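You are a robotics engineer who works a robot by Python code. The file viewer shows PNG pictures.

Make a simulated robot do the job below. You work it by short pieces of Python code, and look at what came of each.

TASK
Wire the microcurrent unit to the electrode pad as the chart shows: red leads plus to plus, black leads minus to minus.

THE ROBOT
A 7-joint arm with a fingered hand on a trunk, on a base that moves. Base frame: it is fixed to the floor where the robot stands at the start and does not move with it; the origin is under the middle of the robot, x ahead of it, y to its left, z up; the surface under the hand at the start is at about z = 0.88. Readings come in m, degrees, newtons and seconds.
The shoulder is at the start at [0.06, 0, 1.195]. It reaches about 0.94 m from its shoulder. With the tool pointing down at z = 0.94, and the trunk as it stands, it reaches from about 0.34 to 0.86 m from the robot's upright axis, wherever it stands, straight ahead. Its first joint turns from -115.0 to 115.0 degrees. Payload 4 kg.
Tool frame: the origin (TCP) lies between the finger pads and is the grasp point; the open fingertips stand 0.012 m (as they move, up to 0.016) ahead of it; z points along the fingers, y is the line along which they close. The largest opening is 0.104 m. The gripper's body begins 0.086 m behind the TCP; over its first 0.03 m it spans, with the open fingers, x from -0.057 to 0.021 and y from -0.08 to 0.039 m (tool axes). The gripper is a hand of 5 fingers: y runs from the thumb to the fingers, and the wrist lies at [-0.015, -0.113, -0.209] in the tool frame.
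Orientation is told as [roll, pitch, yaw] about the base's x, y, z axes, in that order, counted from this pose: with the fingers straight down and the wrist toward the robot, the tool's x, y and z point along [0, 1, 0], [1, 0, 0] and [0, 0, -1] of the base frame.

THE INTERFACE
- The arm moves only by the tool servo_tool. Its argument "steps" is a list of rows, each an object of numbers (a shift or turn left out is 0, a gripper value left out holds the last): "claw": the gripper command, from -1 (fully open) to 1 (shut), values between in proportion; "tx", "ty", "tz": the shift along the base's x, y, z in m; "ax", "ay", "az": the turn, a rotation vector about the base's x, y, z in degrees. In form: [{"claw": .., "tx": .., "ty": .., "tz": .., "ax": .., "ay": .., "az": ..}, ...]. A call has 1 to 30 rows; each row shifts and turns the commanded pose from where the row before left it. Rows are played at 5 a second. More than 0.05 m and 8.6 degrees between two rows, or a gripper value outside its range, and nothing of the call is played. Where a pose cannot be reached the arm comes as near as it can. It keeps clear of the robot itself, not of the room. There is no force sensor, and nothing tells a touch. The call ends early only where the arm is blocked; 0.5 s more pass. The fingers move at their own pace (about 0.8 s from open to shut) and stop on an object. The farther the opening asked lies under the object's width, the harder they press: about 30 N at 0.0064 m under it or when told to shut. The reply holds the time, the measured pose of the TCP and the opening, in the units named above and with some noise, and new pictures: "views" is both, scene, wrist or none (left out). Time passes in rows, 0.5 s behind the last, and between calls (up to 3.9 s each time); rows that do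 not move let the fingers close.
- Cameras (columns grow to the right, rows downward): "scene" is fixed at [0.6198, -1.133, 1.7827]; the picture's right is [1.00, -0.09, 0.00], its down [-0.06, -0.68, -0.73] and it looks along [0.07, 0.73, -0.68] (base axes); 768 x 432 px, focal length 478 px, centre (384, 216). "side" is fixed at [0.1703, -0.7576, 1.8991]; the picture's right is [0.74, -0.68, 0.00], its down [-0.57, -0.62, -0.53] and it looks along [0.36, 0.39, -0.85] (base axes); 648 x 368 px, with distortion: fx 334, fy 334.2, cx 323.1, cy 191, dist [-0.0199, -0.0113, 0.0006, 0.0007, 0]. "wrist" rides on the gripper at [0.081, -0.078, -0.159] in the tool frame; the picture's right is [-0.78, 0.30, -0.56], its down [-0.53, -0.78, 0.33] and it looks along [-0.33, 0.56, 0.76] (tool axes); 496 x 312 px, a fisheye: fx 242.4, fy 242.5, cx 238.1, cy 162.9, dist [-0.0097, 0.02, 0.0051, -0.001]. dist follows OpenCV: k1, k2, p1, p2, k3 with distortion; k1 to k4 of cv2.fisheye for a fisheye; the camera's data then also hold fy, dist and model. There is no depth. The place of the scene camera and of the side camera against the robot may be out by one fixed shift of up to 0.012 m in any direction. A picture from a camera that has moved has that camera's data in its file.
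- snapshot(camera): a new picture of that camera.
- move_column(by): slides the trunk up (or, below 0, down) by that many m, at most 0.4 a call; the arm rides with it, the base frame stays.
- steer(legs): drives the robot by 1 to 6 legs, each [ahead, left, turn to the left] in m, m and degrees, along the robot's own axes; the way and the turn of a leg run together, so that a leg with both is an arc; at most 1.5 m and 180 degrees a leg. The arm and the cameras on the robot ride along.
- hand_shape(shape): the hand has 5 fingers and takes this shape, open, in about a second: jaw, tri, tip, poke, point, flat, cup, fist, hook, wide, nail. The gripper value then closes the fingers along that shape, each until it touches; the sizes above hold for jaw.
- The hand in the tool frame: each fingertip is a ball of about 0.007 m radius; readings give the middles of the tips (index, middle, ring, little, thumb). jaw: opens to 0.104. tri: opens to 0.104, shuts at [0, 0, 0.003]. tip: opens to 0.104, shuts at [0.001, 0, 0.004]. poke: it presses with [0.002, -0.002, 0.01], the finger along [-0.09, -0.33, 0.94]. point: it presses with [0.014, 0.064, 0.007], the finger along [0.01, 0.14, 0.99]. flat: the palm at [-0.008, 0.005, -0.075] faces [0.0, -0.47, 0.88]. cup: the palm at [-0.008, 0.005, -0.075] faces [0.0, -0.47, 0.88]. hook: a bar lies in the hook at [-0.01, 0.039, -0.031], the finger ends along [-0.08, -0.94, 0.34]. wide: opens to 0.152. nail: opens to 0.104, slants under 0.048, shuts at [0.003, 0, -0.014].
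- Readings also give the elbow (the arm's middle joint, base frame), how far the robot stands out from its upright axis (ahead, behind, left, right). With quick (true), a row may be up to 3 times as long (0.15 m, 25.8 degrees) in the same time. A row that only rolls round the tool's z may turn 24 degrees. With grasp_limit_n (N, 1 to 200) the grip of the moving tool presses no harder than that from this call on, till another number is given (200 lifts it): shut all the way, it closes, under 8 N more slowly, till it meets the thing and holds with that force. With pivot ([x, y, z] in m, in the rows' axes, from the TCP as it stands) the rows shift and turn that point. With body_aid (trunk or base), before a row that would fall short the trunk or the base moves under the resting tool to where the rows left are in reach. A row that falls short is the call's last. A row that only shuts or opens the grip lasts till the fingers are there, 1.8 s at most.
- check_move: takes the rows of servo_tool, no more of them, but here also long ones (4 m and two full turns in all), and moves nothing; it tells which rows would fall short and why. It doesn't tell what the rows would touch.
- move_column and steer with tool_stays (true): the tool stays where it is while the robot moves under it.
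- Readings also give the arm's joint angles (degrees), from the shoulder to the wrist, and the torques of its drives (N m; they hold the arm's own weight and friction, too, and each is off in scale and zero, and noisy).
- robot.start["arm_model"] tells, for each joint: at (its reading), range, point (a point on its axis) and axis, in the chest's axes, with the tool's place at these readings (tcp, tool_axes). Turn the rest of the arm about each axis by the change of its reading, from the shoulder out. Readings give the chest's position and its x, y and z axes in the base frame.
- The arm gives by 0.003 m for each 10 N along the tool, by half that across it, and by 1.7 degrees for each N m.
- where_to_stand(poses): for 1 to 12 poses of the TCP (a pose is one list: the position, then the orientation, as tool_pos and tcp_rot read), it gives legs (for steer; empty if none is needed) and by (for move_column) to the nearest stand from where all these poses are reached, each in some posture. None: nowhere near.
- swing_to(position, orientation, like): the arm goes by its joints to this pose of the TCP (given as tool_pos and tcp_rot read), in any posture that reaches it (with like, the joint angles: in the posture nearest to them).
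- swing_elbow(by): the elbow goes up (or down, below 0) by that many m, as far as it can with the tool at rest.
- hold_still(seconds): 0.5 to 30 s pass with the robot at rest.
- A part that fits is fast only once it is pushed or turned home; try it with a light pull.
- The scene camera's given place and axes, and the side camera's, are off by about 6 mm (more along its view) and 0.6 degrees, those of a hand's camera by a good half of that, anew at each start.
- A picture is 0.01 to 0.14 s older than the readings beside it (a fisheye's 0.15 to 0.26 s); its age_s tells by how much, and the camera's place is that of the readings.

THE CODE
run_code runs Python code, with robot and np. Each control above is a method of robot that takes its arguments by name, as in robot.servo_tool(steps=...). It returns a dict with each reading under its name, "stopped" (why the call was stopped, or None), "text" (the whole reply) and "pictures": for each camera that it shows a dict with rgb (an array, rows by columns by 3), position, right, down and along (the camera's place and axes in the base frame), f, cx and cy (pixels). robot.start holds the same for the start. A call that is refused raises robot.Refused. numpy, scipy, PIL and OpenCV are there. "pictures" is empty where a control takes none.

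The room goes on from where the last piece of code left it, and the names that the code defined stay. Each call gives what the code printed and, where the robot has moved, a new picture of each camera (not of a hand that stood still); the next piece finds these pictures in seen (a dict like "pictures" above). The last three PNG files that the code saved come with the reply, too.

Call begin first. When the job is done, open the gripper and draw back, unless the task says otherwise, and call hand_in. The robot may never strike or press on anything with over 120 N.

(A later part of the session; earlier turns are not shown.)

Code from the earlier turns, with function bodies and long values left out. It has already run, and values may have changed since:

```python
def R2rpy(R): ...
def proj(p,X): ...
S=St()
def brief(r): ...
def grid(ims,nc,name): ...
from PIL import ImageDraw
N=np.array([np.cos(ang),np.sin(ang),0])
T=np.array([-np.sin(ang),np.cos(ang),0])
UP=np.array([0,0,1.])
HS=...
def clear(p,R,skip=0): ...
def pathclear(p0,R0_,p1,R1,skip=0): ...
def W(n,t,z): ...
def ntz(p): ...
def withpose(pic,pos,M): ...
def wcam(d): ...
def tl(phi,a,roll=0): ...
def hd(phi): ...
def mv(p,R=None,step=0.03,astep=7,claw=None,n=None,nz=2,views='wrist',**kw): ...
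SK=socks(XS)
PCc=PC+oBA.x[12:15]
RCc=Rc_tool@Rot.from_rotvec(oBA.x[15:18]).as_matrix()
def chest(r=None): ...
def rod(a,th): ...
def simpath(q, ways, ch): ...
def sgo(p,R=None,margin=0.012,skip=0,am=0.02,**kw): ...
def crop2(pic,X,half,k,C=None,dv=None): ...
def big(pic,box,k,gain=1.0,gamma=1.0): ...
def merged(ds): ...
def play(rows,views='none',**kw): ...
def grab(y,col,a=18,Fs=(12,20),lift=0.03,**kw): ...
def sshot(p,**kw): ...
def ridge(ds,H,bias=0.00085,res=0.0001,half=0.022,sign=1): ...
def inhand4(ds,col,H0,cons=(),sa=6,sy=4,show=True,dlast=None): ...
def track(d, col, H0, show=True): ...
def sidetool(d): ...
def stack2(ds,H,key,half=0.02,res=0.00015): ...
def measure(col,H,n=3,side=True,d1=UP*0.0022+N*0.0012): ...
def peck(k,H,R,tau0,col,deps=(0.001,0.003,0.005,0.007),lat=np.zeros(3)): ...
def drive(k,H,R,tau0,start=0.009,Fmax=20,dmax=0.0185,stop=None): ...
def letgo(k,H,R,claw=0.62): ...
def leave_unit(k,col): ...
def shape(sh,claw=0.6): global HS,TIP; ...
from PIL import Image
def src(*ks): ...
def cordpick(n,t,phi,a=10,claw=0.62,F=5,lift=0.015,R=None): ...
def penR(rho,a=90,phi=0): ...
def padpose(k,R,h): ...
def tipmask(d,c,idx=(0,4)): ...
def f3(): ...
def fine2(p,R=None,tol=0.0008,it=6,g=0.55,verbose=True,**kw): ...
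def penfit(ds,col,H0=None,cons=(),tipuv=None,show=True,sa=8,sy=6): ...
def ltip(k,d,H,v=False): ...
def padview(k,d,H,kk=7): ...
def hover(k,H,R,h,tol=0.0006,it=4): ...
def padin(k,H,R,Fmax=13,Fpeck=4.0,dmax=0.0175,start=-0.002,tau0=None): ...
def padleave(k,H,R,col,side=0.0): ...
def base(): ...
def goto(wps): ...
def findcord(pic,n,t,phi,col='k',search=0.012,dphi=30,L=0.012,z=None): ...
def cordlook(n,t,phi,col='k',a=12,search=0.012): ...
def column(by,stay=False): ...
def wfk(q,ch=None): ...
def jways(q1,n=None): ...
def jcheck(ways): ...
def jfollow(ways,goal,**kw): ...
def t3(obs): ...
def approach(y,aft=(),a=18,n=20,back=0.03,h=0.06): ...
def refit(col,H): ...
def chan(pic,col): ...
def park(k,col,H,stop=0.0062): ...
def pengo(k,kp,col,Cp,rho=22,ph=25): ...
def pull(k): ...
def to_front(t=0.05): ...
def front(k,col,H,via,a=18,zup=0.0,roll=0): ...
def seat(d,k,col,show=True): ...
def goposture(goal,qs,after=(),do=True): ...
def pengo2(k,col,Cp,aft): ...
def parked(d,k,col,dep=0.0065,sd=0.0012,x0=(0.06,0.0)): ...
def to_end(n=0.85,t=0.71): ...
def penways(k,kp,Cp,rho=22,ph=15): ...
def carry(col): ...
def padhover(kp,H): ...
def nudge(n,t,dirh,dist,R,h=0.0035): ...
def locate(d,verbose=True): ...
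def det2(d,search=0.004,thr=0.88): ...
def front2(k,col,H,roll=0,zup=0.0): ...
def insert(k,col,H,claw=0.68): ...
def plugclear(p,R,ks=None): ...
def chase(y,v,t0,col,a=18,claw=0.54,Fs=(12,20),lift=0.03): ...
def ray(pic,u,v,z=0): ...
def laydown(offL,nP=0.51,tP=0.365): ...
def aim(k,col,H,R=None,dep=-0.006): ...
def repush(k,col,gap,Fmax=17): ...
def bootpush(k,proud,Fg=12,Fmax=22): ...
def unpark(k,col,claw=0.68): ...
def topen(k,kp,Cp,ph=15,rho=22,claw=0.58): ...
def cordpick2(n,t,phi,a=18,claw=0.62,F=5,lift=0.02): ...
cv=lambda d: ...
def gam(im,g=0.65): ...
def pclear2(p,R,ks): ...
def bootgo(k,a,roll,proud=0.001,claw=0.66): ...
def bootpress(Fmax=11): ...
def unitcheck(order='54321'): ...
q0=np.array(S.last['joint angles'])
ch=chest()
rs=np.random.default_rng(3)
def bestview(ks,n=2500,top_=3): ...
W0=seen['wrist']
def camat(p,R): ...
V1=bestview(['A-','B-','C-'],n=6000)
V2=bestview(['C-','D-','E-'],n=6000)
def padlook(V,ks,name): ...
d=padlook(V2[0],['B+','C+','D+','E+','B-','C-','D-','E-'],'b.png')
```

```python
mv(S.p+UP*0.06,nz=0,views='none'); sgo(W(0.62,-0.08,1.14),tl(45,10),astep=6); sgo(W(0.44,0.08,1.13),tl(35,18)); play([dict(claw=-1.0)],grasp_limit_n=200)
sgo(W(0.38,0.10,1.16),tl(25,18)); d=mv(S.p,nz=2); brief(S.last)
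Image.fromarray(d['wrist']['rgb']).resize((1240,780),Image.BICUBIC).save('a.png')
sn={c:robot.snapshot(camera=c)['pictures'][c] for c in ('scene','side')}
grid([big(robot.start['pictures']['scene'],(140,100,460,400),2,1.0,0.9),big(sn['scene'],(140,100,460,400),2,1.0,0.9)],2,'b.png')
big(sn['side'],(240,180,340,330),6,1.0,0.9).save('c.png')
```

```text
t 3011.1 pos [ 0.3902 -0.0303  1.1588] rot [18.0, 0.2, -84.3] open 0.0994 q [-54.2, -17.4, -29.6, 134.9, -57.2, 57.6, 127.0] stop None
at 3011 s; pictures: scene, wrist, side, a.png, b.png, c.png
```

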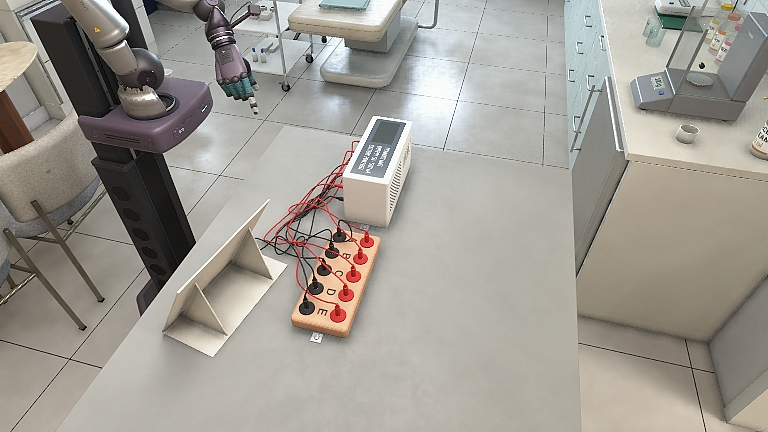

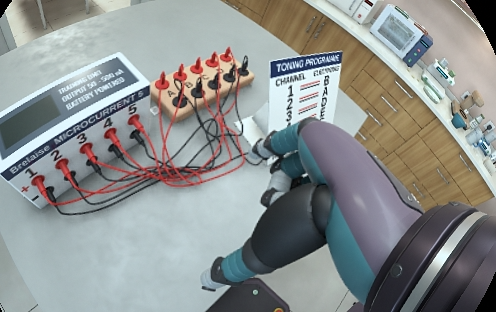

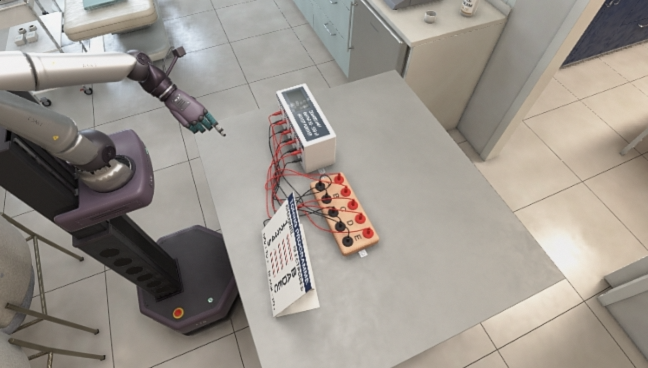

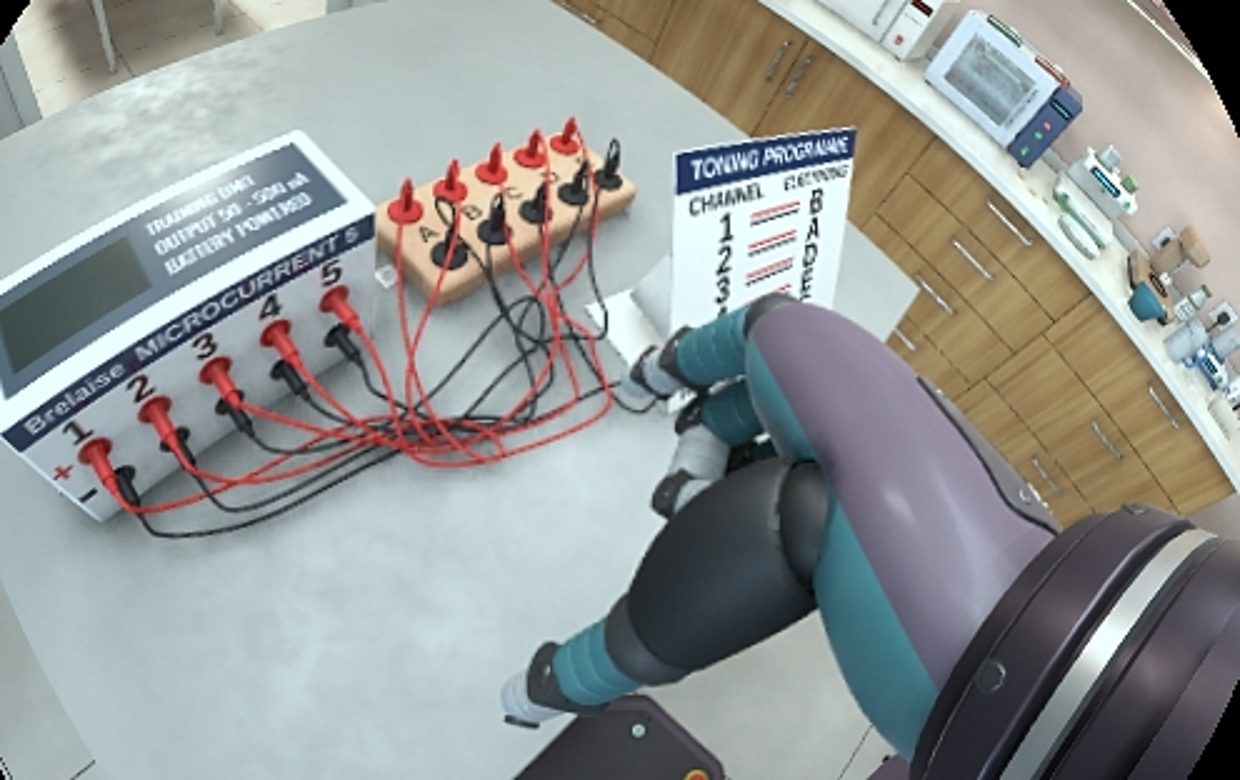

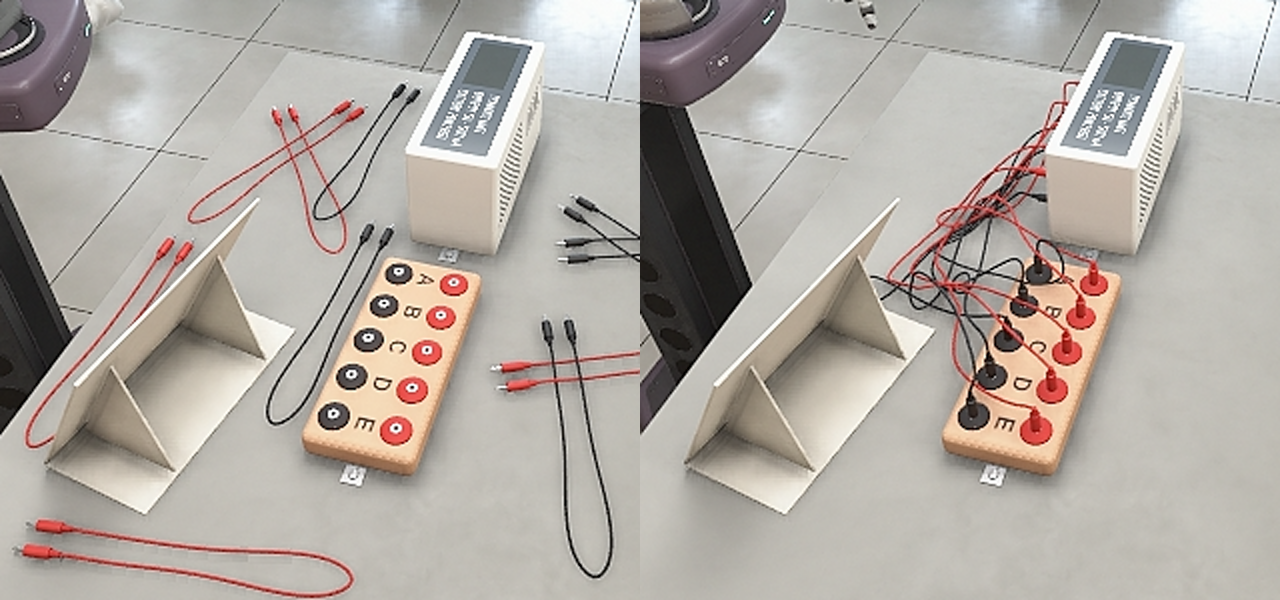

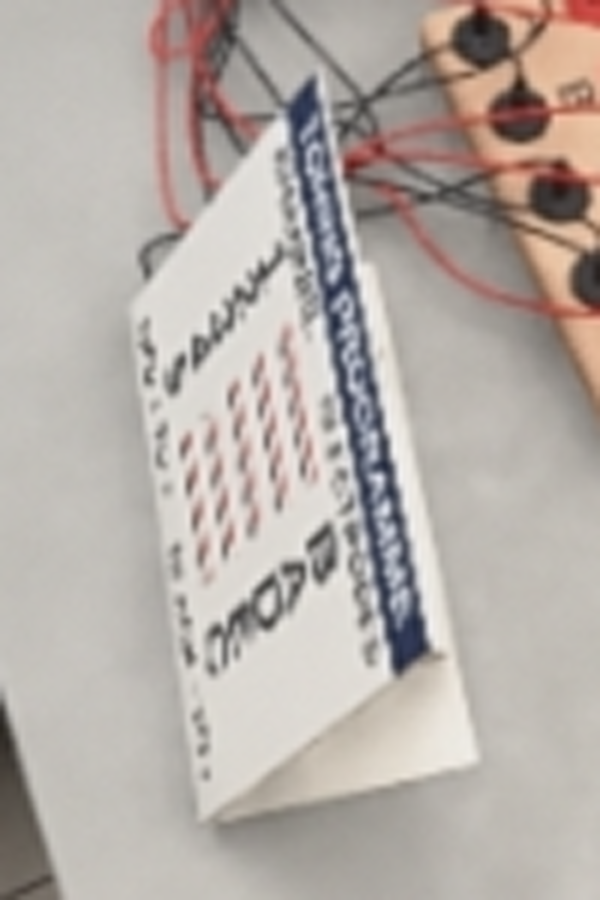

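Request:
hand_in()

```text
Handed in.
```

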